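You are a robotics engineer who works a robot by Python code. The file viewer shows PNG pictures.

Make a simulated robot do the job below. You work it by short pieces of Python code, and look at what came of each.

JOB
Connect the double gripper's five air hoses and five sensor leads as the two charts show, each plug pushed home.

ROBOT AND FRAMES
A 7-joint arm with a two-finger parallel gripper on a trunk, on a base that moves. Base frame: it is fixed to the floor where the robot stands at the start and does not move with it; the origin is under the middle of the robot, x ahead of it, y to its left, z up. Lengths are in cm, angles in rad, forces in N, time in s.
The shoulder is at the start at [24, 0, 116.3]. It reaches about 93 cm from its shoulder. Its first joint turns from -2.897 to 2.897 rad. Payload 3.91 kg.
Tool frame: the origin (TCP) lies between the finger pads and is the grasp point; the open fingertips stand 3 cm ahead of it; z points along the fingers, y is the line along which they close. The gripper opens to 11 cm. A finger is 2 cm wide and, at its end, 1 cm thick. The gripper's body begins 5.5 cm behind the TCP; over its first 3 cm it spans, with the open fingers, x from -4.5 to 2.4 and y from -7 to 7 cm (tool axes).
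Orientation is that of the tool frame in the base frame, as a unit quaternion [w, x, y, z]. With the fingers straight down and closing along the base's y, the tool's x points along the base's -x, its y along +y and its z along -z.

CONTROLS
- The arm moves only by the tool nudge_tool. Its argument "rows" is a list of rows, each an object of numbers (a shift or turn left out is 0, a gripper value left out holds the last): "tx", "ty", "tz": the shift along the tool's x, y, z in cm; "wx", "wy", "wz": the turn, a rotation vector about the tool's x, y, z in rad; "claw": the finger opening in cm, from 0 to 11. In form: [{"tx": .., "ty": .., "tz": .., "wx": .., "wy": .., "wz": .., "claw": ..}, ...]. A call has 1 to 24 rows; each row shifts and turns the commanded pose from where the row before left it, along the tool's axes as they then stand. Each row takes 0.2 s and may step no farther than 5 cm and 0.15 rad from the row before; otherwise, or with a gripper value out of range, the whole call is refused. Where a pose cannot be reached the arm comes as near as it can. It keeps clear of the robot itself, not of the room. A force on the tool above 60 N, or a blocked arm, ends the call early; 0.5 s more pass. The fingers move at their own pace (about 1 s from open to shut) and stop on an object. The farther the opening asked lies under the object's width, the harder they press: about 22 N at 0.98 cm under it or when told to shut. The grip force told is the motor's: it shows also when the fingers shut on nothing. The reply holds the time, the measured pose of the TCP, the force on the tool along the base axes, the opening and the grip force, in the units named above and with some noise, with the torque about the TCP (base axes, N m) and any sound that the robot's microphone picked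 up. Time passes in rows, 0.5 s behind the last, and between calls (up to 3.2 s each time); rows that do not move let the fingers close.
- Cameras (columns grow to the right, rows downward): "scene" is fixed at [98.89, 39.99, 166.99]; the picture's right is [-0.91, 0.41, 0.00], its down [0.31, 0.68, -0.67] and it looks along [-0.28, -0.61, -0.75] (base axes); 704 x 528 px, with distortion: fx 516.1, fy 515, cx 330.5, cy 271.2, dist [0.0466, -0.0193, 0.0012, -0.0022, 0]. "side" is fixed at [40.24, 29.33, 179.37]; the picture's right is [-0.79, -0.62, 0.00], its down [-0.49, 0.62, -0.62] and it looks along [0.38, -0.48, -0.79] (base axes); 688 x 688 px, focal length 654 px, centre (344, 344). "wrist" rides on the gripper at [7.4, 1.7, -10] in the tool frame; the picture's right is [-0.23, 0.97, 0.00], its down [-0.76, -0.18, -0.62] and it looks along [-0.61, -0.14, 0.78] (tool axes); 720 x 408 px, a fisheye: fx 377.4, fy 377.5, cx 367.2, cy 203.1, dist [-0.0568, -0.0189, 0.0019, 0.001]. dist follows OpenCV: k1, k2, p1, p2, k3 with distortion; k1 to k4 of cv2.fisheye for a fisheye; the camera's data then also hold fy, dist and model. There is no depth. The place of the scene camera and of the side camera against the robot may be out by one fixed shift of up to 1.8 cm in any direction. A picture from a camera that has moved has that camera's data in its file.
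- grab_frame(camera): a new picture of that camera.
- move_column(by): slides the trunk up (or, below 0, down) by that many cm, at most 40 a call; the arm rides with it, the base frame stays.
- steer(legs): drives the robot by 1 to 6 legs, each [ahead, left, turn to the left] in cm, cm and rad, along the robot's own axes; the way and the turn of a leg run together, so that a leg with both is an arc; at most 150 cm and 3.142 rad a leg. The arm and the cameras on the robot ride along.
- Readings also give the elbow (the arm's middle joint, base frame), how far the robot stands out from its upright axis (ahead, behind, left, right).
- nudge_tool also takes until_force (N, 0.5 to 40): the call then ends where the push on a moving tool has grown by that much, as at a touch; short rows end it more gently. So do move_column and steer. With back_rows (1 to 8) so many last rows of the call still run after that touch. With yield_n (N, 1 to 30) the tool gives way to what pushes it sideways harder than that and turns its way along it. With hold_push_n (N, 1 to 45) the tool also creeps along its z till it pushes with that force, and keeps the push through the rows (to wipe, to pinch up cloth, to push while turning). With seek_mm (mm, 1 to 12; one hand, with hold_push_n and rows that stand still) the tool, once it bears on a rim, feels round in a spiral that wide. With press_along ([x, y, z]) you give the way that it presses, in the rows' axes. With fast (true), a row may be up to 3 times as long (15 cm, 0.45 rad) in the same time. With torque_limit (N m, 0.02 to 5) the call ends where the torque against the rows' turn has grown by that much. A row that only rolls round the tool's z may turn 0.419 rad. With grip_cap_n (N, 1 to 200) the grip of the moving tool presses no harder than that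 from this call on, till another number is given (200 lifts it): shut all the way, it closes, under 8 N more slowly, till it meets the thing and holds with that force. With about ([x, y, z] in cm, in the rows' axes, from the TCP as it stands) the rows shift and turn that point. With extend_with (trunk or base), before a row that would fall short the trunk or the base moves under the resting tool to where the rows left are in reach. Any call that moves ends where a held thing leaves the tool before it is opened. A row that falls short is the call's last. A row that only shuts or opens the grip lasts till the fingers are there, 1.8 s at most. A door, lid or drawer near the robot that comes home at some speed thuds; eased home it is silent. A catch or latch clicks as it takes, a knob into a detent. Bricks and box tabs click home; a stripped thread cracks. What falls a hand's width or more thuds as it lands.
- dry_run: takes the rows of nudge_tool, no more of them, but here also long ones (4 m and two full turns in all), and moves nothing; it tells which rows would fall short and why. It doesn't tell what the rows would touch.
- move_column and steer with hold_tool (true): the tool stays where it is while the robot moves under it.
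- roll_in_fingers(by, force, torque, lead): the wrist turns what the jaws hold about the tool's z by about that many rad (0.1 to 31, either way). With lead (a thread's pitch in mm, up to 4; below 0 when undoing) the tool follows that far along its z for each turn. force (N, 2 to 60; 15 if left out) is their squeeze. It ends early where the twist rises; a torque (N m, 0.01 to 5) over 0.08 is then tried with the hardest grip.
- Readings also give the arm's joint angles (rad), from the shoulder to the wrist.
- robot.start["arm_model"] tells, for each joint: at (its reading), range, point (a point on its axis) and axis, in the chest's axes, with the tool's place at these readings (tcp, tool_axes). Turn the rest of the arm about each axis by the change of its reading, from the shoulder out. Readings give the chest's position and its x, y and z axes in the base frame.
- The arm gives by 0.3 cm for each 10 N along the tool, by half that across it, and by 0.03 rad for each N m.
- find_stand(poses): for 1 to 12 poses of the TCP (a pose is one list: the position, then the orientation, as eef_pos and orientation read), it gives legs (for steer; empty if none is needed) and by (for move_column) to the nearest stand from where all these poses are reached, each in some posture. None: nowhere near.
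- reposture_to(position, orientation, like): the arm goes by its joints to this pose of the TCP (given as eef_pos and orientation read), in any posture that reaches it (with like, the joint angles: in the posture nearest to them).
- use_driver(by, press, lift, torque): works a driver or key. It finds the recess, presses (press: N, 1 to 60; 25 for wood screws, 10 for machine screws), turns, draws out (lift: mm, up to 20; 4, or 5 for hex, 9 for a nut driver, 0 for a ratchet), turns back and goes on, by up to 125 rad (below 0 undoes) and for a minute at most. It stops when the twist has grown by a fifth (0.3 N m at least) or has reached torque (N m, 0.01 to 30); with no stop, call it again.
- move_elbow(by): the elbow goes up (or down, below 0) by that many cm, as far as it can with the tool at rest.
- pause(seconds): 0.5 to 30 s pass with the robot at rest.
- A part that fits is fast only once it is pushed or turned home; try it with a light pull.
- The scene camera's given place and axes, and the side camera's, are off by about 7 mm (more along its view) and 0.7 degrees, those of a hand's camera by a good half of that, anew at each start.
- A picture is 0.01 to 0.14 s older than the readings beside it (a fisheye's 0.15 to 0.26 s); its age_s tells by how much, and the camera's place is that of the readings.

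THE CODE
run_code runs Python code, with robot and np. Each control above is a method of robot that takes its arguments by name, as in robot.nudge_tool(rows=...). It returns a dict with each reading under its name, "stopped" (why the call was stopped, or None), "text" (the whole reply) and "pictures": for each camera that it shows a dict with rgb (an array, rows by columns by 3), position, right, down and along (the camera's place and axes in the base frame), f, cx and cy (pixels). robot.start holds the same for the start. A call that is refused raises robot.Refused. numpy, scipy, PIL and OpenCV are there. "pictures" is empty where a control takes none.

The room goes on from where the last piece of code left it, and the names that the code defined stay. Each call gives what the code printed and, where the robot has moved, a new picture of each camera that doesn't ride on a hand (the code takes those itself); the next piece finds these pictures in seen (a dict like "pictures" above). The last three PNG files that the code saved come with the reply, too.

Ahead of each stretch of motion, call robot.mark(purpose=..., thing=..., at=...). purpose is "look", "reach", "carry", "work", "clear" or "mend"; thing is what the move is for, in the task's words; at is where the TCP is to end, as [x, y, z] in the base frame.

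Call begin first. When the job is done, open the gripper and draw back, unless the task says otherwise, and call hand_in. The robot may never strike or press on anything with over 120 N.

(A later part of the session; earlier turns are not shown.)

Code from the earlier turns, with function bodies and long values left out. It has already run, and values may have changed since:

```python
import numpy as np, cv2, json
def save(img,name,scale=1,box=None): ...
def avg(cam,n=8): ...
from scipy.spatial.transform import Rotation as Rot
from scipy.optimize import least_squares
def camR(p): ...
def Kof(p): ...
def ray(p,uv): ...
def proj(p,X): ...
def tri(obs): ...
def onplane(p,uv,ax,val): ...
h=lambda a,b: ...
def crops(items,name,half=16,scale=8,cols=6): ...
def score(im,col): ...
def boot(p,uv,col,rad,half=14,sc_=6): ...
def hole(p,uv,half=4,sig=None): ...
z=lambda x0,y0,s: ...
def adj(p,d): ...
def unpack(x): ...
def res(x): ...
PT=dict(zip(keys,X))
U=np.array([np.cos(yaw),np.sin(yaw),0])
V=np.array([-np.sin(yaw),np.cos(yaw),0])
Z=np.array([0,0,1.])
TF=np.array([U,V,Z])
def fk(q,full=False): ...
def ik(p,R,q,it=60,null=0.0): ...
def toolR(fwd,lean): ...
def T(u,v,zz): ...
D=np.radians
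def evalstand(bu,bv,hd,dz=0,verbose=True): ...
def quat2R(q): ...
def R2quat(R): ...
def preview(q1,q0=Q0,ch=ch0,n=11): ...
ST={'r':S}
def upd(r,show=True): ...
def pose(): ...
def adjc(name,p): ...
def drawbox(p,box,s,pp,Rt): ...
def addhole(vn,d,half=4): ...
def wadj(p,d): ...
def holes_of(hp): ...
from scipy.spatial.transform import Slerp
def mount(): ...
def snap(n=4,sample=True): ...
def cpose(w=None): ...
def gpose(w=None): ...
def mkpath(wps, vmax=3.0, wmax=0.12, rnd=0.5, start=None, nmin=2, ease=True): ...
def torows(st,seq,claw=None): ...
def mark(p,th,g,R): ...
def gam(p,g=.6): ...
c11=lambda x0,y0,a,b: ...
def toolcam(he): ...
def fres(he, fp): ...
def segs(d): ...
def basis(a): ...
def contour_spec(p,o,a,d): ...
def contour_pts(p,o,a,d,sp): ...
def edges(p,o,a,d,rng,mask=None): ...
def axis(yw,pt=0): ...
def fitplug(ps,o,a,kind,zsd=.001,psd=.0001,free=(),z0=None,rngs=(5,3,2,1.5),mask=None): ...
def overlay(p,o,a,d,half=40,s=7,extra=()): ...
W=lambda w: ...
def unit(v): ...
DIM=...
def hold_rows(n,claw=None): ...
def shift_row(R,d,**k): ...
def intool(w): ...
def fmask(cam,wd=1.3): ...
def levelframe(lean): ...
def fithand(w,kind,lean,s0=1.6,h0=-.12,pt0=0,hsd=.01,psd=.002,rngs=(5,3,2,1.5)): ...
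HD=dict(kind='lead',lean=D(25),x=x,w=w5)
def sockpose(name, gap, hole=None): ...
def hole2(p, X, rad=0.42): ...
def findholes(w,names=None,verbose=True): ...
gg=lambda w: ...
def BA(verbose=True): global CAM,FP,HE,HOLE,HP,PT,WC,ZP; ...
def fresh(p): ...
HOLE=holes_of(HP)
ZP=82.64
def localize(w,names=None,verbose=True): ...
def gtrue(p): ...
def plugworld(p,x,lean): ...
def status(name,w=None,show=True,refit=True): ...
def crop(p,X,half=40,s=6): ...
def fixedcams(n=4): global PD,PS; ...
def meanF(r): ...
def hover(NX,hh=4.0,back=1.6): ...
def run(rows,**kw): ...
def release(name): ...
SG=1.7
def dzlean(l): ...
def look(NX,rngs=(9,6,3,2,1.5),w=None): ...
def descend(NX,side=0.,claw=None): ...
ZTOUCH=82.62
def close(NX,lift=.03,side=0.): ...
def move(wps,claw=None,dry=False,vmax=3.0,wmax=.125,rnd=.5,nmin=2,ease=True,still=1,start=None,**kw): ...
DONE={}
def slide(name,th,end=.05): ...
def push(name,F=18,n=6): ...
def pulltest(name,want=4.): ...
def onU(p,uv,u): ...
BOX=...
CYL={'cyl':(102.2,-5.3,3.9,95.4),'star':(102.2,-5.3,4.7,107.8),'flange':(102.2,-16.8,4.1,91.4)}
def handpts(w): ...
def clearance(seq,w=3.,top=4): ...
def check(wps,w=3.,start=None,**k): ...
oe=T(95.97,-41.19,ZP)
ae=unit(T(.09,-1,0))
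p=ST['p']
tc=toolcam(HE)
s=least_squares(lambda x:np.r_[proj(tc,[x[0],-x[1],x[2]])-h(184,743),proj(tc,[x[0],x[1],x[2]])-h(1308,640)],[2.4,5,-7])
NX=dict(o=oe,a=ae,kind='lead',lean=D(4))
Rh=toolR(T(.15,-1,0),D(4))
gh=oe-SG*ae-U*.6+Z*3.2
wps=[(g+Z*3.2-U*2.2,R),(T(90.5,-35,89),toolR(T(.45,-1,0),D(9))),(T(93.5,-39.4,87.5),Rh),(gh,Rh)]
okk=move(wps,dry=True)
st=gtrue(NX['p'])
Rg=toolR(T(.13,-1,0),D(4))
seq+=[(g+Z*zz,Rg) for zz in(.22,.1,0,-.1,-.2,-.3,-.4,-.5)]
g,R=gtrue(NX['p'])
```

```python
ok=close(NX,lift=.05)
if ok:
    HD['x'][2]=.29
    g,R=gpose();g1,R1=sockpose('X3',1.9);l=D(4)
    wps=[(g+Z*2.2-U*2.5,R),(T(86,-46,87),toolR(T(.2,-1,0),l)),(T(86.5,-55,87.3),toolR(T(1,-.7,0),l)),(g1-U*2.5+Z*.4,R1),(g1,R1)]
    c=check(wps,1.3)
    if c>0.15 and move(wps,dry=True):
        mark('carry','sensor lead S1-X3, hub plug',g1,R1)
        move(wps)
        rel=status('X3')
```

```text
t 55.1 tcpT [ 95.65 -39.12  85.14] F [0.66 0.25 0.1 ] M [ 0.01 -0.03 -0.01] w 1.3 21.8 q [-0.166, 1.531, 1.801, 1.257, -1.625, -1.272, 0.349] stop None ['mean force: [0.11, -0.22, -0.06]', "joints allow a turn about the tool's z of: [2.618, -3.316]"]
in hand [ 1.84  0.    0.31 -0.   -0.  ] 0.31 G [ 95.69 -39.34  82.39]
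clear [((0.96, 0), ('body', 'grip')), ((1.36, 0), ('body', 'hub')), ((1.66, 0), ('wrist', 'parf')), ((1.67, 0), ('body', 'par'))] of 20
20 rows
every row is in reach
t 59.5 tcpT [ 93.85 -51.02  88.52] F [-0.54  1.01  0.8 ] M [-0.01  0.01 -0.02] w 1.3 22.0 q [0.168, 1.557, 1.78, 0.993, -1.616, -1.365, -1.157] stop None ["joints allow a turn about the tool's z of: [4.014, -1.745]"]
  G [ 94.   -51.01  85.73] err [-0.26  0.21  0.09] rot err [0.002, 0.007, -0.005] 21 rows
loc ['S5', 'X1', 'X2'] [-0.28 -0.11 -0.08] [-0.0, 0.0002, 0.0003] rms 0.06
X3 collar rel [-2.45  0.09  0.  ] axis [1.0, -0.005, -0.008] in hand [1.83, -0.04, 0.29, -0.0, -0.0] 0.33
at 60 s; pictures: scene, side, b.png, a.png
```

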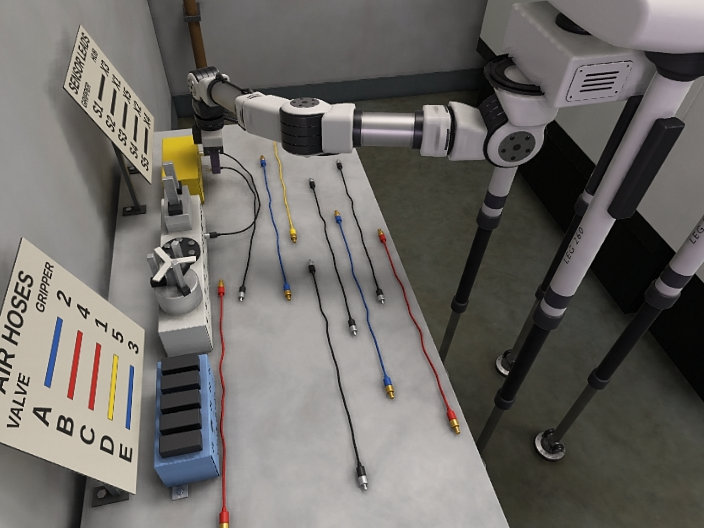

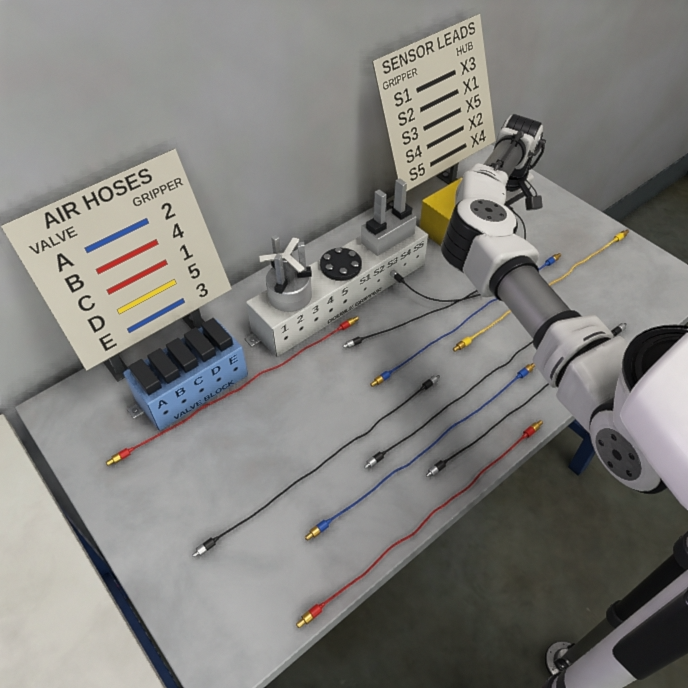

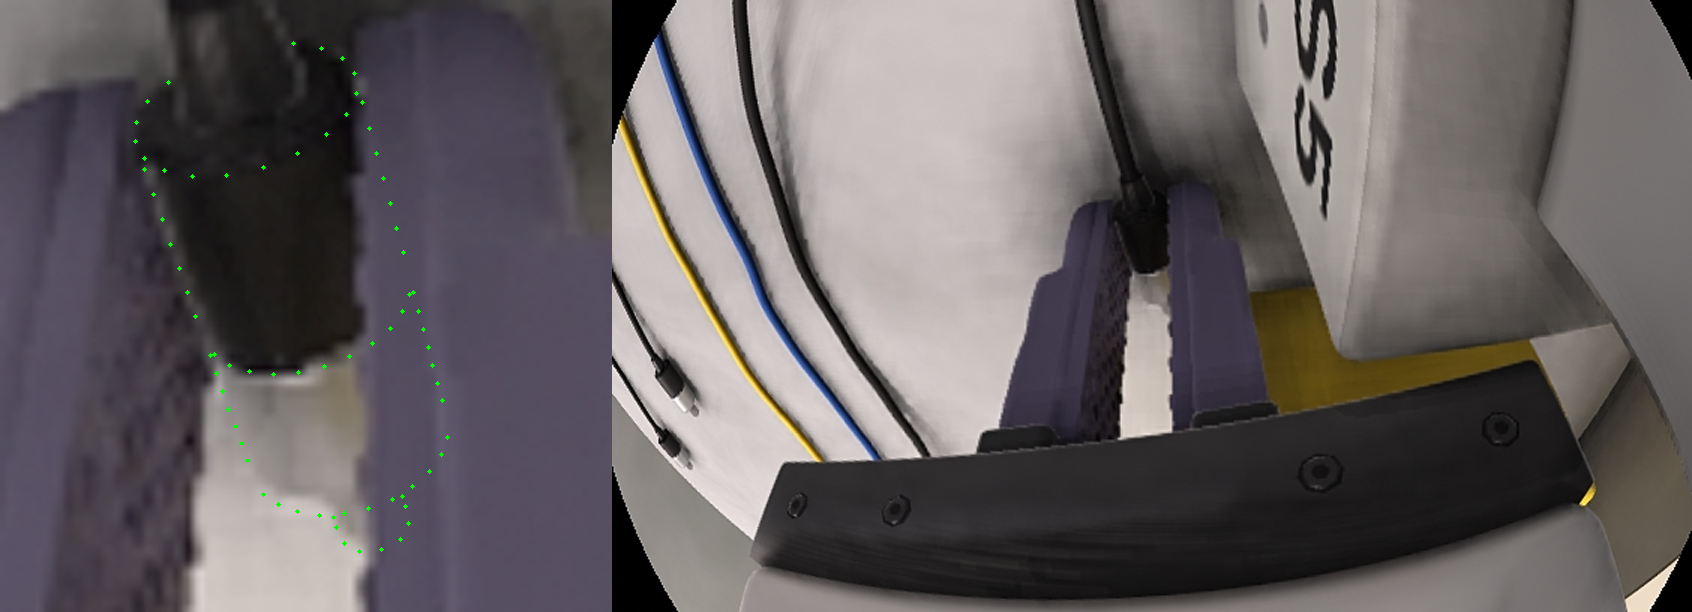

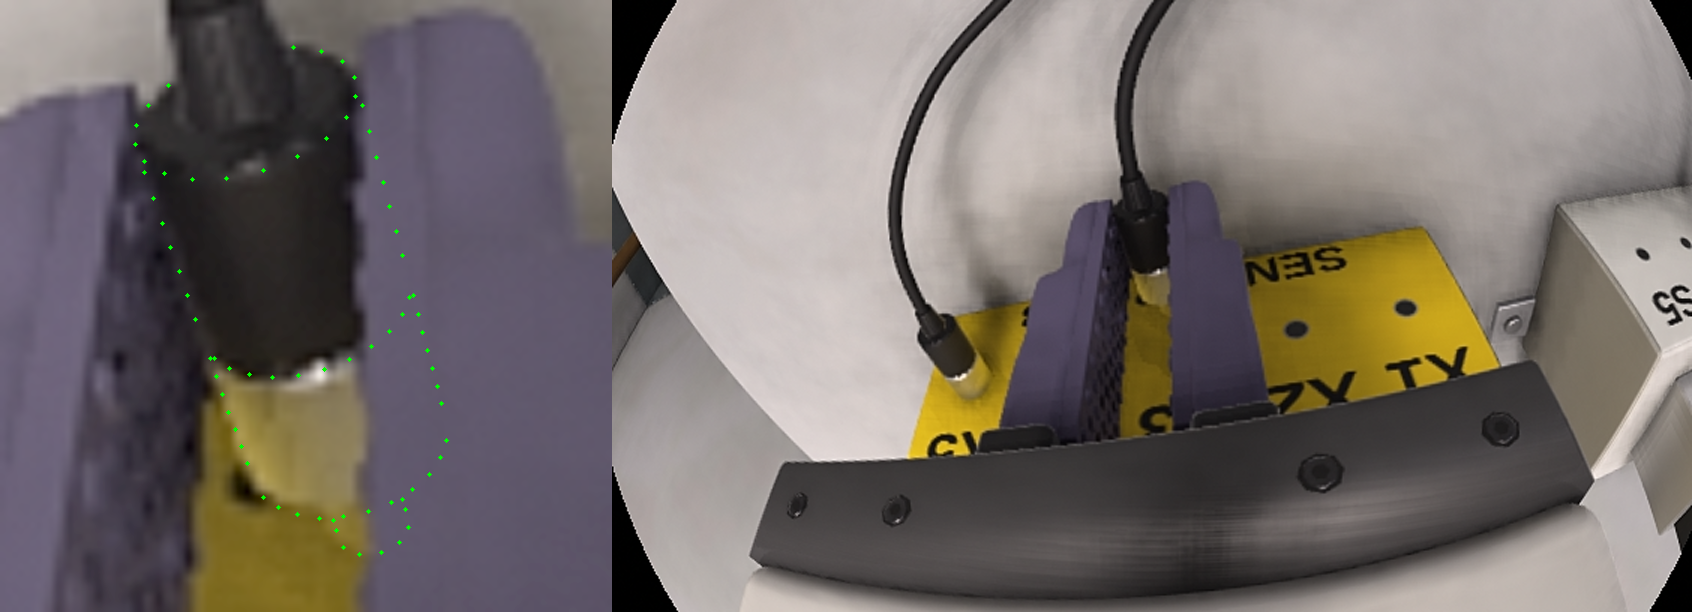

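```python
ALLV=[ST['w']]
w=ST['w'];p,d,n=localize(w,['X1','X2'])
o,a=plugworld(p,HD['x'],HD['lean']);print('hub only',TF@(o-HOLE['X3']))
p,d,n=localize(w,['X1','X2','S5','S4'])
o5,a5,dd,e=fitplug([fresh(p)],HOLE['X5'],U,'lead',z0=HP[0],rngs=(6,4,2,1.5));print(TF@(o5-HOLE['X5']),TF@a5,e)
f=findholes(w)
save(np.hstack([overlay(p,o5,a5,dd,45,9,extra=[HOLE['X5']]),crop(p,HOLE['X2'],45,9)[0]]),'a.png')
```

```text
loc ['X1', 'X2'] [-0.24 -0.1  -0.11] [-0.0001, 0.0002, -0.0] rms 0.02
hub only [-2.41  0.1  -0.03]
loc ['X1', 'X2', 'S5'] [-0.28 -0.11 -0.08] [-0.0, 0.0002, 0.0003] rms 0.06
[ 0.09 -0.04 -0.  ] [ 1.    0.02 -0.  ] 0.31142609887025824
   S5 [686.83 168.97] [-0.   -0.27  0.35] 0.331
   X1 [528.62 204.79] [-0.   -0.    0.34] 0.332
   X2 [455.62 219.13] [-0.    0.07  0.34] 0.332
at 60 s; pictures: a.png
```

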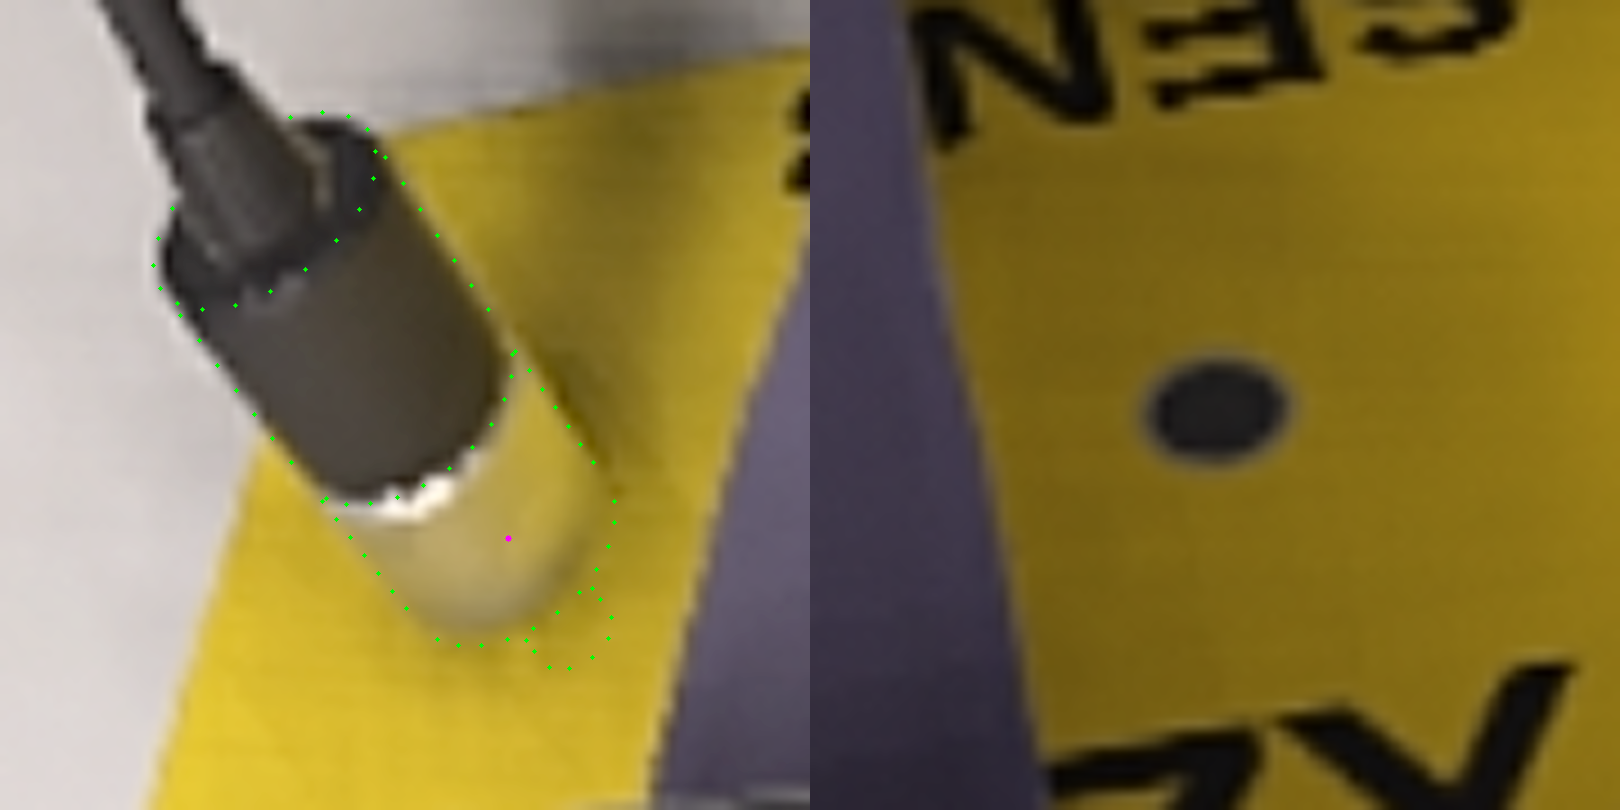

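```python
_snap=snap
def snap(n=4,sample=True):
    w=_snap(n,sample);ALLV.append(w);return w
def slide(name,th,end=-.1,zb=-.05):
    g,R=gtrue(ST['p']);Lp=DIM[HD['kind']]['Lp']
    gt,Rt=sockpose(name,0);gt=gt+Z*zb;mark('work',th,gt,Rt)
    g1=gt-U*(Lp+.3)
    if (g1-g)@U<0: g1=g1+U*((g-g1)@U)
    n=max(2,int(np.ceil(np.linalg.norm(g1-g)/.45)));sl=Slerp([0,1],Rot.from_matrix([R,Rt]))
    seq=[(g1-U*((g1-g)@U)*(1-t)+((g-g1)-U*((g-g1)@U))*(1-t)**2,sl(t).as_matrix()) for t in np.arange(1,n+1)/n]
    rem=(gt-g1)@U+end;n=int(np.ceil(rem/.2));seq+=[(g1+U*rem*(i+1)/n,Rt) for i in range(n)]
    r=run(torows((g,R),seq),until_force=7);rel=status(name)
    return rel[0]>-Lp+.12
def push(name,F=18,n=6,seek=None):
    Rn=gtrue(ST['p'])[1];kw={} if seek is None else {'seek_mm':seek}
    r=upd(robot.nudge_tool(rows=hold_rows(n),hold_push_n=F,press_along=[float(v) for v in Rn.T@U],**kw));rel=status(name)
    return 'snap' in r['text'] or 'click' in r['text']
def pulltest(name,want=4.):
    Rn=gtrue(ST['p'])[1];rel0=ST['rel'].copy();F0=(TF@ST['r']['ft_force'])[0];d=-F0/27
    r=run([shift_row(Rn,-U*d/3)]*3+hold_rows(2));F1=meanF(r)[0];k=np.clip((F1-F0)/d*.95,16,45);d=(want-F1)/k
    if d>.03: r=run([shift_row(Rn,-U*d/2)]*2+hold_rows(3))
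    F=meanF(r);rel=status(name);print('PULL',F,'k',k,'moved',rel-rel0)
    ok=F[0]>2.5 and abs(rel[0]-rel0[0])<.12;DONE[name]=(ok,round(float(rel[0]),2),round(float(F[0]),1));return ok
status('X3',ST['w'],False)
if slide('X3','sensor lead S1-X3, hub plug'):
    if push('X3'): print(pulltest('X3'))
```

```text
loc ['S5', 'X1', 'X2'] [-0.28 -0.11 -0.08] [-0.0, 0.0002, 0.0003] rms 0.06
X3 collar rel [-2.45  0.09  0.  ] axis [1.0, -0.005, -0.008] in hand [1.83, -0.04, 0.29, -0.0, -0.0] 0.33
t 61.4 tcpT [ 95.44 -51.26  88.5 ] F [-0.12  3.25  0.2 ] M [0.09 0.01 0.04] w 1.3 21.6 q [0.206, 1.545, 1.77, 0.894, -1.611, -1.377, -1.107] stop stopped in row 7: the force on the tool changed by as much as was asked; the commanded pose now lies on the row's line, as far along as the tool got ["joints allow a turn about the tool's z of: [4.014, -1.92]", "stopped in row 7: the force on the tool changed by as much as was asked; the commanded pose now lies on the row's line, as far along as the tool got"]
loc ['S5', 'X1', 'X2'] [ 0.07 -0.12 -0.03] [0.0008, -0.0, -0.0007] rms 0.09
X3 collar rel [-0.49 -0.    0.01] axis [1.0, 0.004, -0.002] in hand [1.85, -0.04, 0.29, 0.0, -0.0] 0.32
t 62.8 tcpT [ 95.98 -51.21  88.63] F [-15.1    9.19   0.4 ] M [0.25 0.38 0.11] w 1.3 22.3 q [0.229, 1.534, 1.758, 0.827, -1.616, -1.388, -1.065] stop None ['mean force: [-8.49, 8.83, 0.57]', "joints allow a turn about the tool's z of: [4.014, -1.92]", 'heard: snap']
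loc ['S5', 'X1', 'X2'] [ 0.07 -0.02  0.02] [-0.0004, -0.0001, 0.0007] rms 0.07
X3 collar rel [ 0.08 -0.02 -0.  ] axis [1.0, 0.005, -0.013] in hand [1.83, -0.04, 0.29, 0.0, -0.0] 0.29
t 63.8 tcpT [ 95.96 -51.19  88.61] F [-5.39  4.32  0.6 ] M [0.11 0.1  0.07] w 1.3 21.7 q [0.215, 1.536, 1.756, 0.859, -1.606, -1.377, -1.086] stop None ['mean force: [-3.91, 5.74, -0.43]', "joints allow a turn about the tool's z of: [4.014, -1.92]"]
t 64.9 tcpT [ 95.92 -51.18  88.58] F [ 6.38  2.16 -0.2 ] M [ 0.01 -0.14  0.05] w 1.3 21.5 q [0.204, 1.538, 1.758, 0.885, -1.592, -1.37, -1.1] stop None ['mean force: [6.26, 0.48, -0.72]', "joints allow a turn about the tool's z of: [4.014, -1.92]"]
loc ['S5', 'X1', 'X2'] [ 0.09 -0.12 -0.06] [-0.0018, -0.0001, 0.0026] rms 0.16
X3 collar rel [ 0.08 -0.01 -0.  ] axis [1.0, 0.005, 0.009] in hand [1.85, -0.05, 0.29, 0.0, -0.0] 0.29
PULL [ 6.    1.85 -0.72] k 17.02037923413613 moved [-0.    0.01 -0.  ]
True
at 65 s; pictures: scene, side, a.png
```

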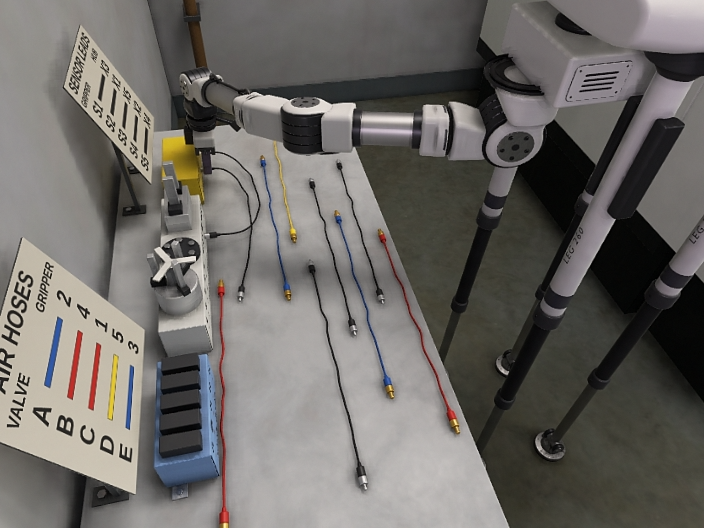

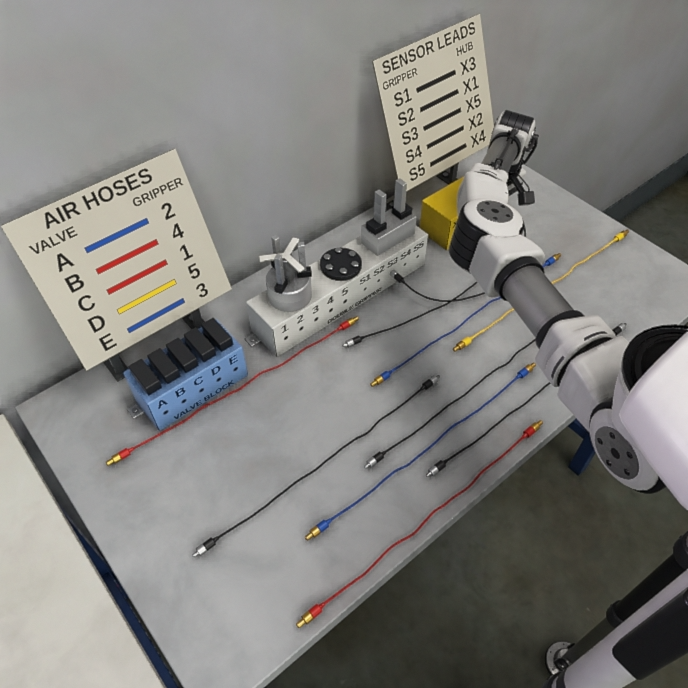

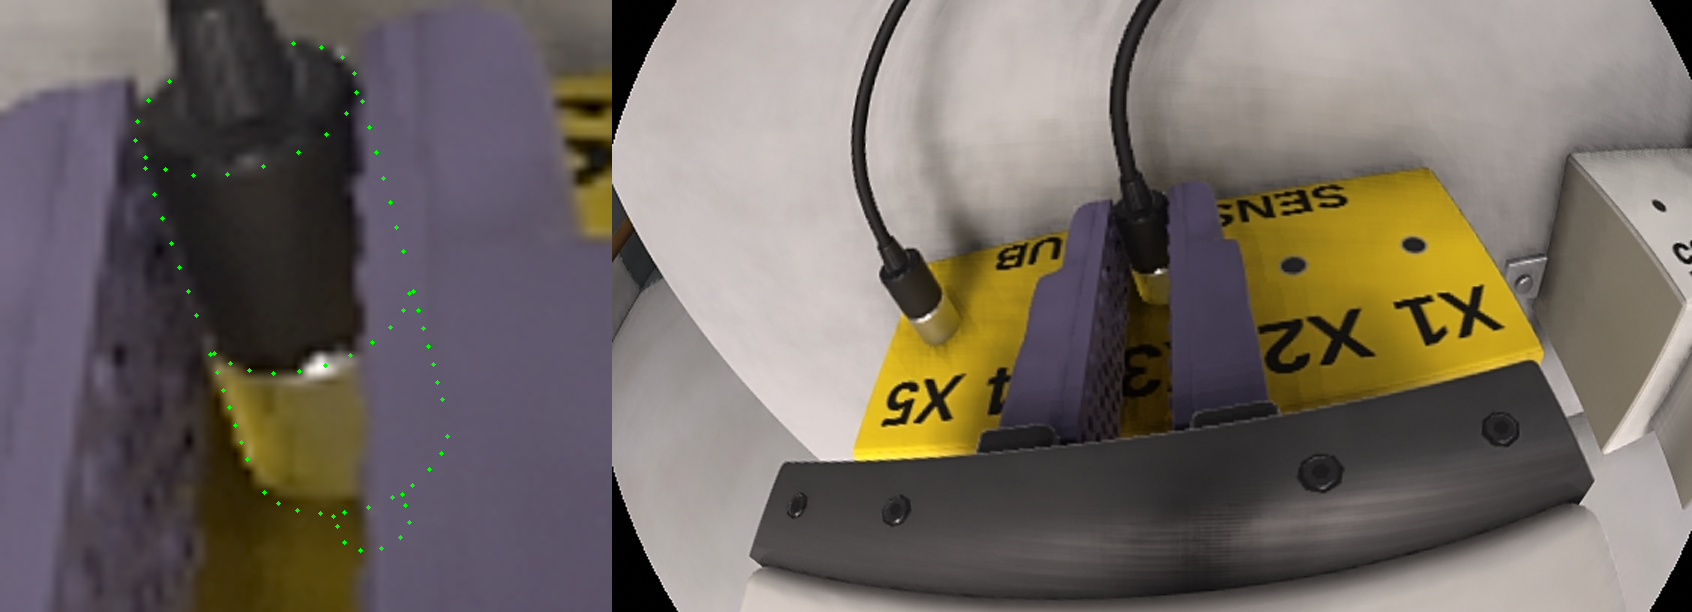

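```python
def mkpath(wps,vmax=3.0,wmax=.12,rnd=.5,start=None,nmin=2,ease=True):
    W_=[start or gpose()]+list(wps);G=np.array([w[0] for w in W_]);Rs=Rot.from_matrix([w[1] for w in W_])
    sl=Slerp(np.arange(len(W_)),Rs);dense=[]
    L=np.maximum(np.linalg.norm(np.diff(G,axis=0),axis=1),1e-6)
    lin=lambda t:np.array([np.interp(t,np.arange(len(W_)),G[:,i]) for i in range(3)])
    t0=0.
    for i in range(1,len(W_)):
        if i<len(W_)-1:
            d=min(L[i-1]*rnd,L[i]*rnd,8);a=i-d/L[i-1];b=i+d/L[i]
        else: a=b=i
        for t in np.linspace(t0,a,20): dense.append((lin(t),t))
        if b>a:
            for s in np.linspace(0,1,20): dense.append(((1-s)**2*lin(a)+2*s*(1-s)*G[i]+s*s*lin(b),(1-s)**2*a+2*s*(1-s)*i+s*s*b))
        t0=b
    P=np.array([d[0] for d in dense]);tt=np.clip([d[1] for d in dense],0,len(W_)-1);RR=sl(tt)
    ds=np.hypot(np.linalg.norm(np.diff(P,axis=0),axis=1)/vmax,(RR[:-1].inv()*RR[1:]).magnitude()/wmax)+1e-9;c=np.r_[0,np.cumsum(ds)]
    n=max(nmin,int(np.ceil(c[-1])))
    prof=lambda n:np.minimum(np.minimum(1,(np.arange(n)+1)/2.5),np.interp(n-np.arange(n),[1,2,3,4,5],[.1,.3,.55,.8,1])) if ease else np.ones(n)
    while c[-1]/prof(n).sum()*prof(n).max()>1.02: n+=1
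    v=prof(n);s=np.cumsum(v)/v.sum()*c[-1]
    Pq=np.c_[[np.interp(s,c,P[:,i]) for i in range(3)]].T;Rq=sl(np.clip(np.interp(s,c,tt),0,len(W_)-1)).as_matrix()
    return W_[0],list(zip(Pq,Rq))
def move(wps,claw=None,dry=False,vmax=3.2,wmax=.13,rnd=.5,nmin=2,ease=True,still=2,start=None,**kw):
    for vm,wm in[(vmax,wmax),(vmax*1.1,.138),(vmax*1.22,.143),(min(4.5,vmax*1.38),.145)]:
        st,seq=mkpath(wps,vm,wm,rnd,nmin=nmin,ease=ease,start=start)
        if len(seq)+still<=24: break
    rows=torows(st,seq,claw)
    if dry:
        print(len(rows),'rows')
        if len(rows)>24: k=-(-len(seq)//24);rows=torows(st,seq[::-1][::k][::-1])
        t=robot.dry_run(rows=rows)['text'];print(t);return t.startswith('every row')
    r=run(rows+hold_rows(still),**kw)
    g,R=gpose();print('  G',TF@g,'err',TF@(g-wps[-1][0]),'rot err',(TF@Rot.from_matrix(R@wps[-1][1].T).as_rotvec()).round(3).tolist(),len(rows),'rows')
    return r
def locate(kind,us,ud,adir,lean=25,save_='c.png',z0=None,zsd=.001):
    fixedcams();ps=[p for p,u in((PS,us),(PD,ud)) if u is not None];z0=z0 or ZP
    b=np.mean([onplane(p,u,2,z0) for p,u in((PS,us),(PD,ud)) if u is not None],0);a=unit(T(adir[0],adir[1],0));best=None
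    for da in(0,-.3,.3):
        a_=Rot.from_euler('z',da).apply(a)
        o_,a_,dd,e=fitplug(ps,b+2.03*a_,a_,kind,rngs=(3,2,1.5,1),zsd=zsd)
        sc_=sum((lambda E,p:(E[3]*np.exp(-(((proj(p,contour_pts(p,o_,a_,dd,E[0])[0])-E[1])*E[2]).sum(1)/.5)**2)).sum())(edges(p,o_,a_,dd,1.5),p) for p in ps)
        if best is None or sc_>best[0]: best=(sc_,o_,a_,e)
    _,o,a,e=best;print('located',TF@o,TF@a,round(e,2))
    save(np.hstack([overlay(p,o,a,dd,40,7) for p in(PS,PD)]),save_)
    return dict(o=o,a=a,kind=kind,lean=D(lean))
def grasppose(NX,side=0.):
    R=toolR(NX['a'],NX['lean']);g=NX['o']-SG*NX['a']+side*np.cross(Z,NX['a']);g[2]=ZTOUCH+dzlean(NX['lean']);return g,R
NX=locate('lead',(242,290),(356,341),(.25,1))
clearance([grasppose(NX)],3.0)
```

```text
located [91.79 -9.42 82.64] [0.21 0.98 0.  ] 0.29
clear [((1.75, 0), ('body', 'grip')), ((2.21, 0), ('body', 'flange')), ((3.52, 0), ('finger', 'grip')), ((3.59, 0), ('body', 'star'))] of 1
at 65 s; pictures: c.png
```

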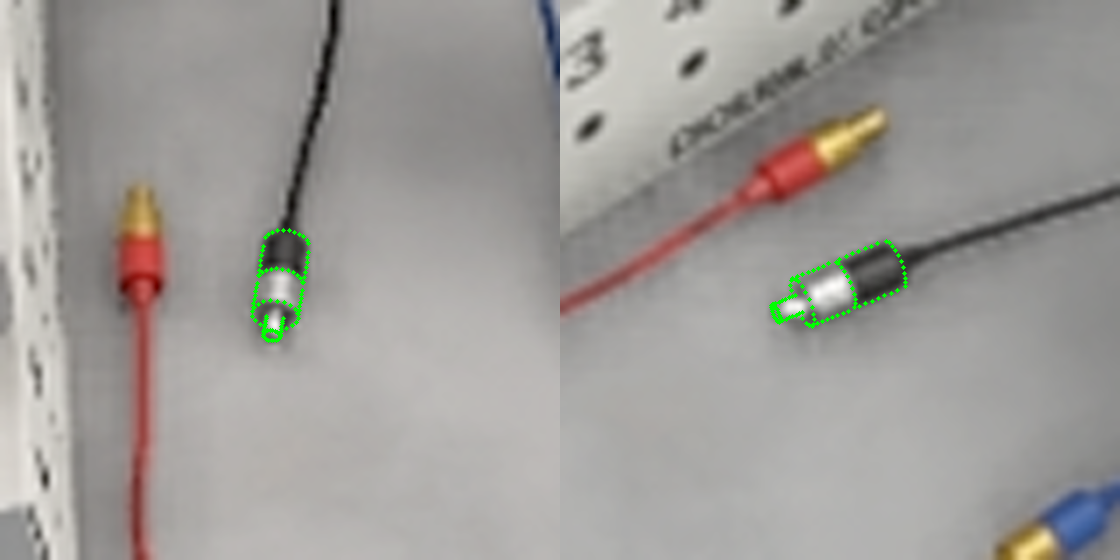

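```python
def gotoplug(NX,prev,th,mids,claw=3.0,hh=4.,back=1.6,up=4.5,out=2.5):
    g,R=gpose();gh,Rh=hover(NX,hh,back)
    wps=[(g+Z*up-U*out,R)]+mids+[(gh+Z*1.5-NX['a']*1.0,Rh),(gh,Rh)]
    c=check(wps,claw)
    if c<.5 or not move(wps,dry=True): print('NOT MOVED');return False
    if prev: release(prev)
    mark('reach',th,*grasppose(NX))
    r=move(wps,claw=lambda i,n:claw if i>4 else None,vmax=3.6)
    look(NX);return not r['stopped']
if gotoplug(NX,'sensor lead S1-X3, hub plug','sensor lead S1-X3, gripper plug',[(T(88,-33,91.5),toolR(U+V*1.2,D(18)))]):
    pass
```

```text
clear [((1.42, 0), ('tip', 'hub')), ((1.51, 0), ('finger', 'hub')), ((3.6, 22), ('body', 'flange')), ((3.85, 22), ('finger', 'grip'))] of 23
22 rows
every row is in reach
t 66.1 tcpT [ 95.92 -51.19  88.59] F [-0.04  0.2  -0.9 ] M [ 0.02  0.01 -0.02] w 2.6 0.0 q [0.204, 1.538, 1.756, 0.883, -1.59, -1.37, -1.1] stop None ['mean force: [0.25, 0.67, 0.09]', "joints allow a turn about the tool's z of: [4.014, -1.92]"]
t 70.6 tcpT [ 90.53 -13.99  89.15] F [-0.48  0.3   0.5 ] M [-0.02 -0.02  0.01] w 3.04 0.1 q [-0.581, 1.766, 1.962, 1.773, -1.445, -1.508, -2.546] stop None ['mean force: [-0.33, -0.17, -0.19]', "joints allow a turn about the tool's z of: [5.411, -0.524]"]
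  G [ 90.9  -12.88  86.63] err [-0.21 -0.23 -0.01] rot err [-0.006, 0.008, -0.003] 20 rows
loc ['1', '5', 'S1', 'S2'] [0.03 0.02 0.01] [-0.0003, -0.0, -0.0004] rms 0.05
plug [91.75 -9.46 82.64] [ 0.2   0.98 -0.  ] 0.43 moved [-0.04 -0.04 -0.  ]
at 71 s; pictures: scene, side, a.png
```

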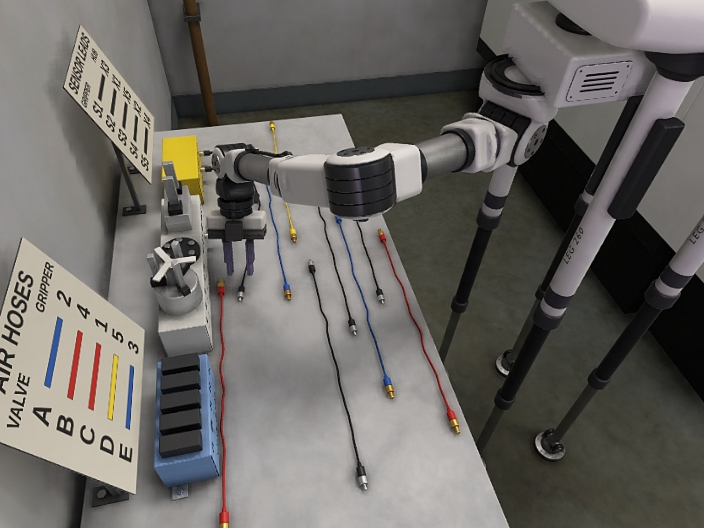

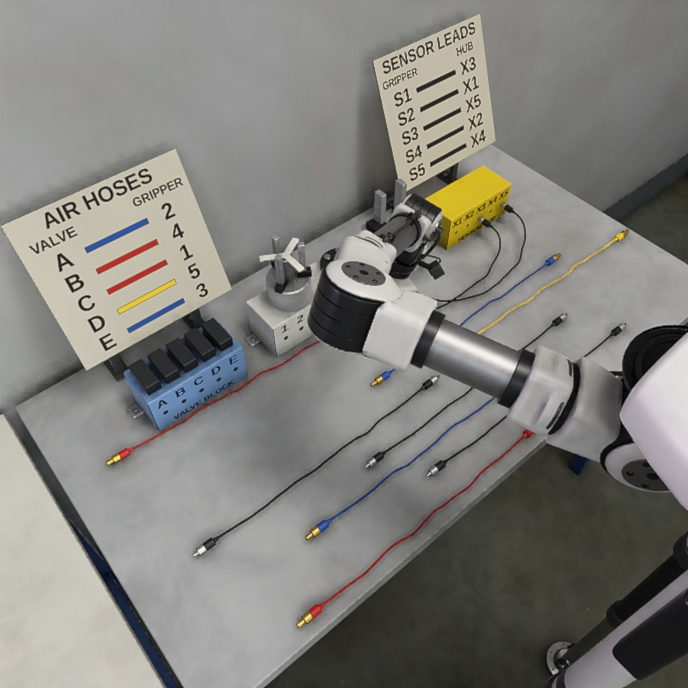

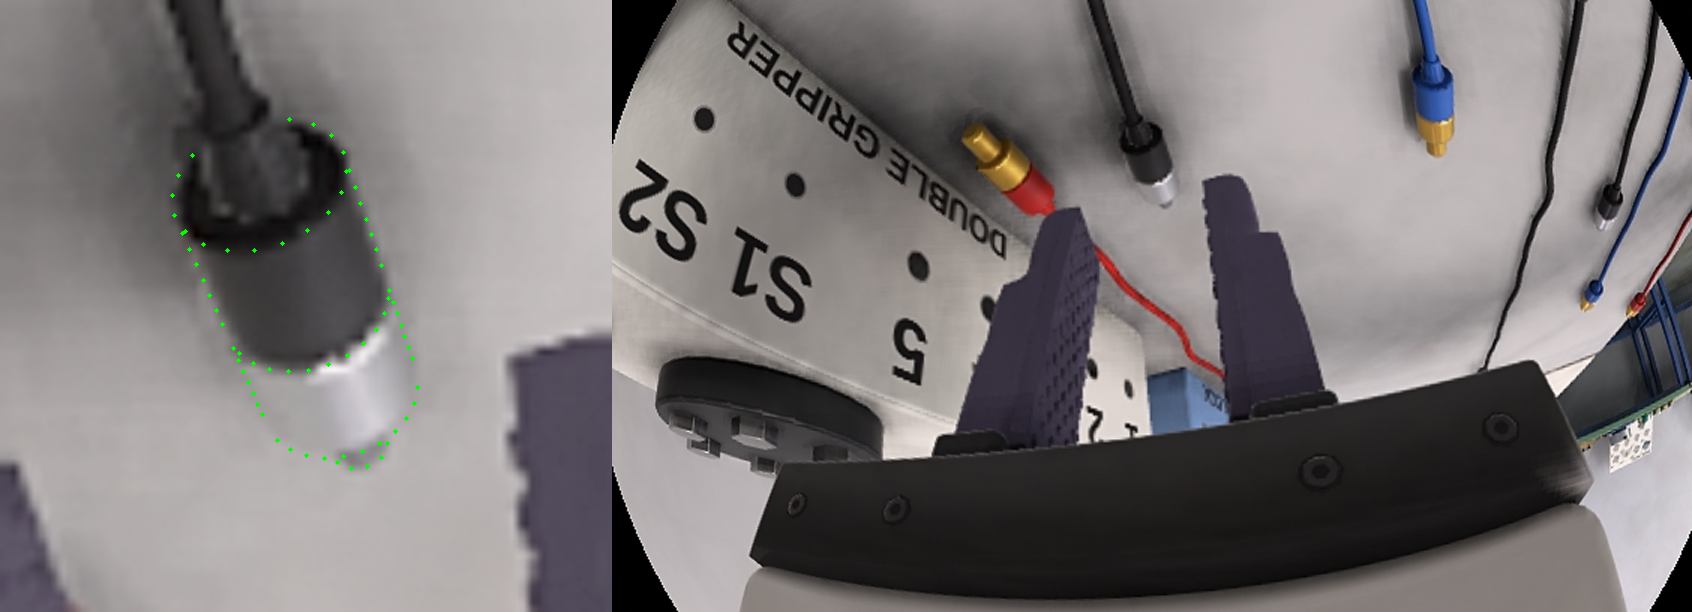

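```python
def descend(NX,side=0.,claw=None):
    st=gtrue(NX['p']);g,R=grasppose(NX,side)
    _,seq=mkpath([(g+Z*1.5,R),(g+Z*.35,R)],vmax=.5,wmax=.08,start=st,ease=False)
    seq+=[(g+Z*zz,R) for zz in(.17,.04,-.08,-.2,-.32,-.44,-.56)]
    r=run(torows(st,seq,claw),until_force=2.5);gz=gpose()[0];print('  touch G',TF@gz,'aim',TF@g)
    return bool(r['stopped']) and abs(gz[2]-g[2])<.3
def grab(NX,side=0.):
    if not descend(NX,side): print('odd touch');look(NX,rngs=(5,3,2,1.5));return False
    return close(NX) and 1.45<HD['x'][0]<2.05
def carry(name,th,mids,gap=None,**k):
    gap=gap or DIM[HD['kind']]['Lp']+.9
    g1,R1=sockpose(name,gap);wps=mids(g1,R1)+[(g1,R1)]
    c=check(wps,1.3)
    if c<.3 or not move(wps,dry=True): print('NOT MOVED');return False
    mark('carry',th,g1,R1);r=move(wps,**k);status(name);return not r['stopped']
if grab(NX):
    g,R=gpose()
    carry('S1','sensor lead S1-X3, gripper plug',lambda g1,R1:[(g+Z*2.5-V*.8-U*.5,R),(g1-U*3.0+V*1.0+Z*.3,toolR(U+.2*V,D(25)))])
```

```text
t 73.8 tcpT [ 91.06 -12.12  85.2 ] F [ 0.32  0.38 -1.3 ] M [ 0.    0.   -0.02] w 3.04 0.0 q [-0.585, 1.705, 2.025, 1.735, -1.374, -1.461, -2.557] stop stopped in row 14: the force on the tool changed by as much as was asked; the commanded pose now lies on the row's line, as far along as the tool got ["joints allow a turn about the tool's z of: [5.585, -0.698]", "stopped in row 14: the force on the tool changed by as much as was asked; the commanded pose now lies on the row's line, as far along as the tool got"]
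  touch G [ 91.29 -11.06  82.43] aim [ 91.42 -11.13  82.62]
t 75.2 tcpT [ 91.06 -12.11  85.19] F [-0.88  0.72  0.4 ] M [-0.03  0.    0.02] w 1.3 21.8 q [-0.585, 1.705, 2.025, 1.735, -1.374, -1.461, -2.557] stop None ['mean force: [0.14, -0.25, 0.34]', "joints allow a turn about the tool's z of: [5.585, -0.698]"]
in hand [ 1.78 -0.02 -0.02  0.   -0.  ] 0.3 G [ 91.29 -11.04  82.44]
clear [((2.42, 0), ('body', 'grip')), ((2.47, 0), ('body', 'flange')), ((2.49, 15), ('tip', 'grip')), ((2.63, 15), ('tip', 'flange'))] of 16
15 rows
every row is in reach
t 78.7 tcpT [ 93.19 -19.41  88.61] F [ 1.32 -0.42 -0.1 ] M [0. 0. 0.] w 1.3 22.0 q [-0.674, 1.827, 2.011, 1.944, -1.171, -0.969, -1.449] stop None ['mean force: [-0.37, 0.13, -0.08]', "joints allow a turn about the tool's z of: [4.538, -2.618]"]
  G [ 94.46 -19.29  86.21] err [-0.06 -0.11  0.26] rot err [0.005, 0.001, -0.0] 15 rows
loc ['1', '2', '3', '4', '5', 'S4', 'S5'] [ 0.17  0.01 -0.11] [0.0004, 0.0, -0.002] rms 0.06
S1 collar rel [-1.64 -0.13  0.14] axis [1.0, -0.002, -0.001] in hand [1.73, -0.08, -0.02, -0.0, 0.0] 0.33
at 79 s; pictures: scene, side, b.png, a.png
```

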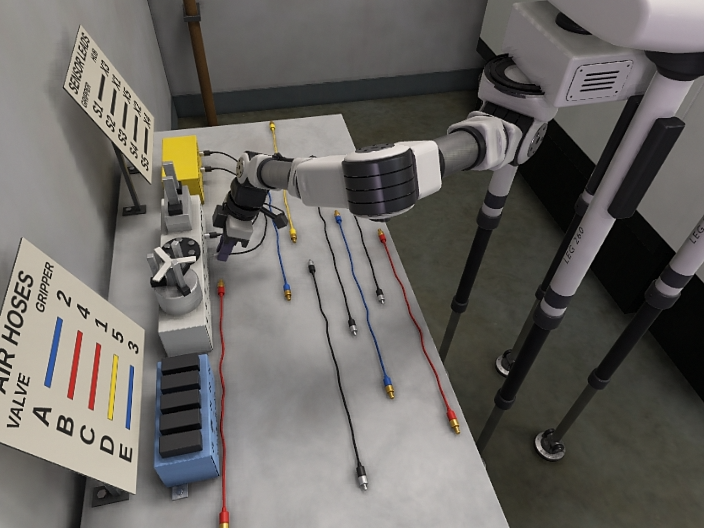

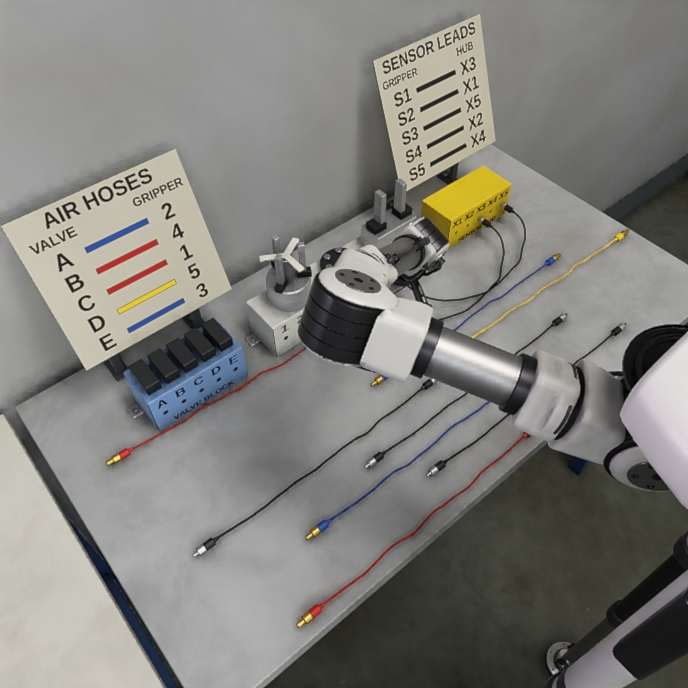

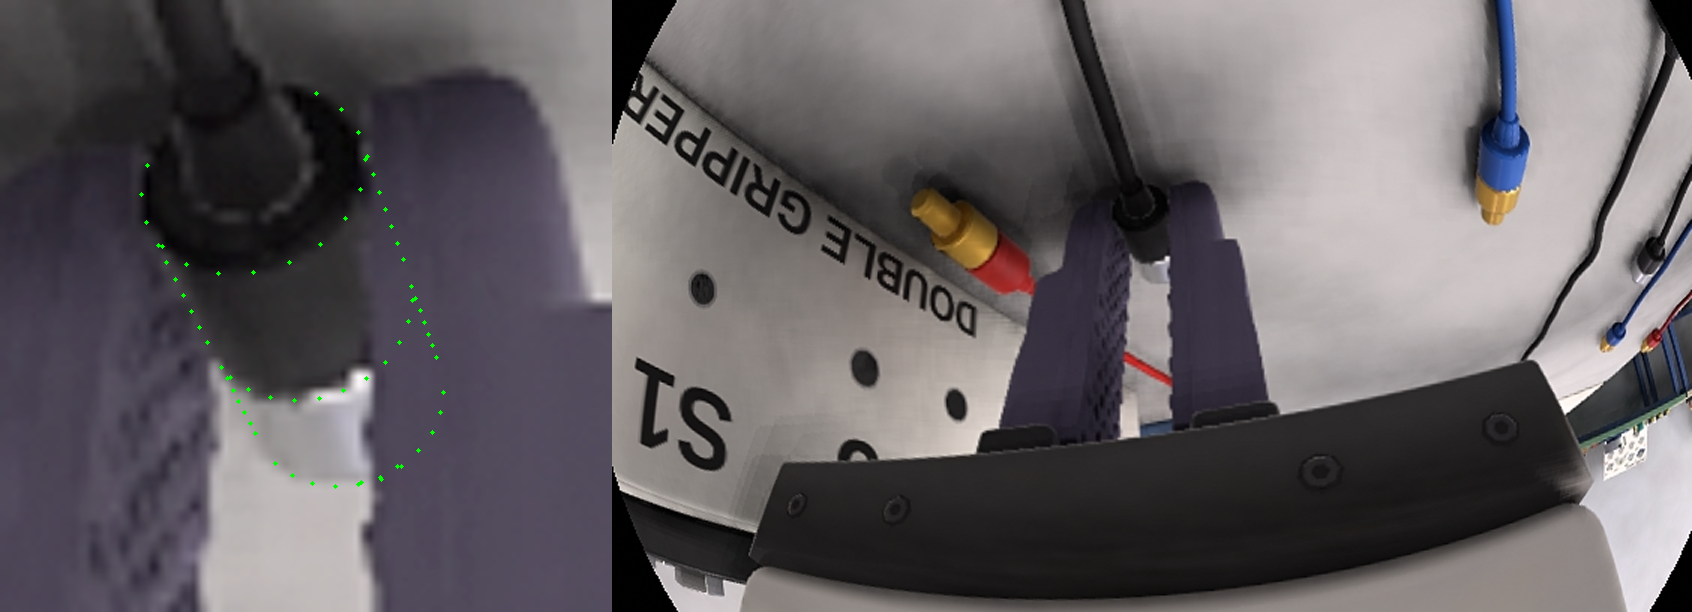

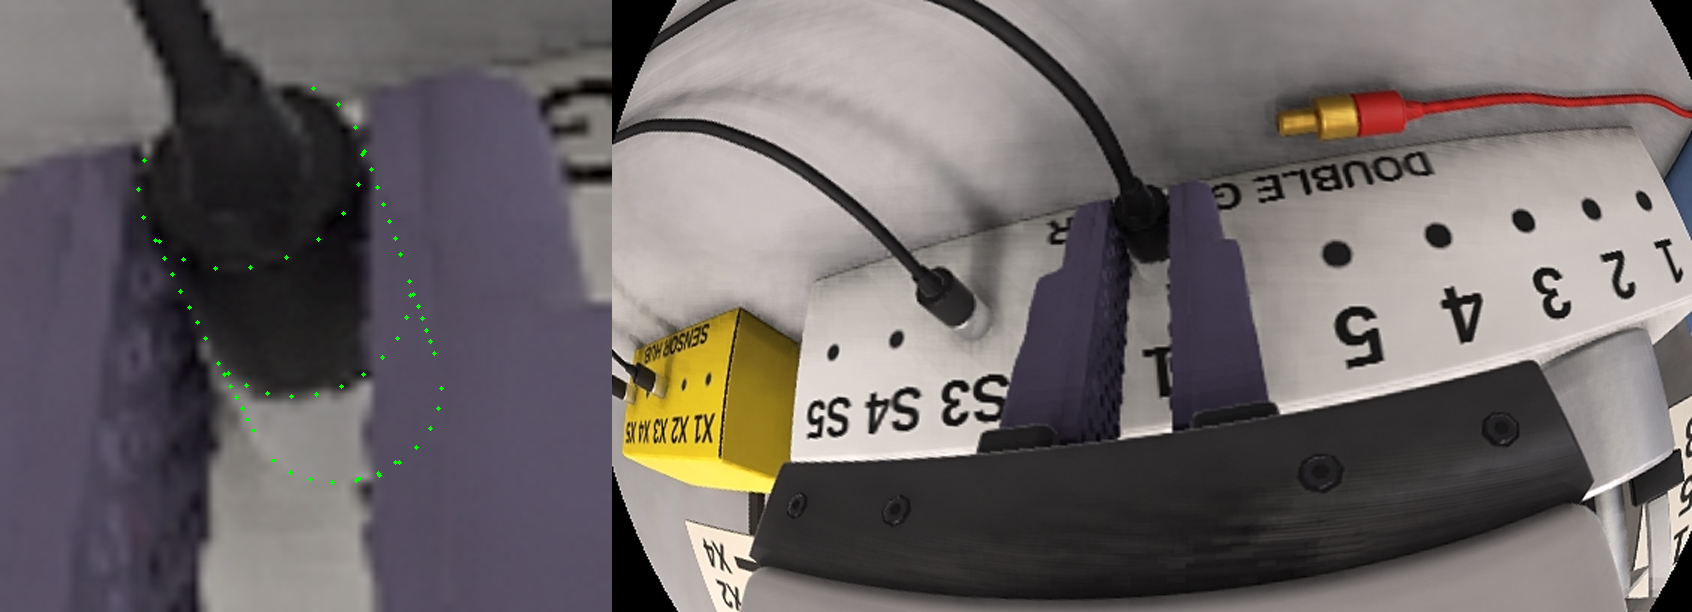

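```python
def insert(name,th,F=18):
    if not slide(name,th): print('AT RIM');return False
    if not push(name,F): print('NO SNAP');return False
    return pulltest(name)
print(insert('S1','sensor lead S1-X3, gripper plug'))
fixedcams()
for k in('red2L','red2R'): print(k,TF@PT[k])
```

```text
t 81.0 tcpT [ 94.56 -19.1   88.46] F [-0.98 -0.63 -1.2 ] M [-0.01  0.06 -0.05] w 1.3 22.1 q [-0.672, 1.81, 2.007, 1.901, -1.189, -0.956, -1.407] stop stopped in row 7: the force on the tool changed by as much as was asked; the commanded pose now lies on the row's line, as far along as the tool got ["joints allow a turn about the tool's z of: [4.538, -2.618]", "stopped in row 7: the force on the tool changed by as much as was asked; the commanded pose now lies on the row's line, as far along as the tool got"]
loc ['1', '2', '3', '4', '5', 'S4', 'S5', 'X1'] [ 0.28  0.04 -0.03] [-0.0008, -0.0001, -0.0008] rms 0.06
S1 collar rel [-0.36  0.01 -0.07] axis [1.0, -0.002, -0.005] in hand [1.78, -0.07, -0.02, -0.0, -0.0] 0.29
t 82.5 tcpT [ 95.18 -19.23  88.51] F [-14.9    1.04   0.  ] M [0.02 0.31 0.06] w 1.3 22.5 q [-0.661, 1.803, 2.002, 1.869, -1.218, -0.96, -1.372] stop None ['mean force: [-9.58, 2.93, 0.31]', "joints allow a turn about the tool's z of: [4.538, -2.618]", 'heard: snap']
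loc ['1', '2', '3', '4', '5', 'S4', 'S5', 'X1'] [ 0.23 -0.11 -0.12] [-0.0008, -0.0, -0.0018] rms 0.06
S1 collar rel [ 0.13  0.01 -0.07] axis [1.0, -0.001, -0.016] in hand [1.72, -0.08, -0.02, -0.0, -0.0] 0.32
t 83.5 tcpT [ 95.16 -19.24  88.48] F [-2.44  0.37  0.  ] M [0.   0.07 0.05] w 1.3 21.6 q [-0.667, 1.799, 2.0, 1.88, -1.197, -0.962, -1.389] stop None ['mean force: [-3.04, 1.29, -0.26]', "joints allow a turn about the tool's z of: [4.538, -2.618]"]
t 84.6 tcpT [ 95.   -19.16  88.5 ] F [ 6.13 -0.35 -1.7 ] M [-0.03 -0.12  0.  ] w 1.3 22.0 q [-0.67, 1.799, 2.0, 1.888, -1.18, -0.96, -1.401] stop None ['mean force: [6.19, -1.53, -1.37]', "joints allow a turn about the tool's z of: [4.538, -2.618]"]
loc ['1', '2', '3', '4', '5', 'S4', 'S5', 'X1'] [ 0.12  0.   -0.02] [0.0007, -0.0, -0.0036] rms 0.06
S1 collar rel [ 0.1   0.01 -0.07] axis [1.0, -0.0, 0.005] in hand [1.7, -0.08, -0.02, -0.01, 0.0] 0.29
PULL [ 6.38 -0.13 -1.37] k 20.054183094978832 moved [-0.02  0.   -0.  ]
True
red2L [97.57 33.59 82.65]
red2R [ 95.5  -11.99  82.64]
at 85 s; pictures: scene, side, a.png
```

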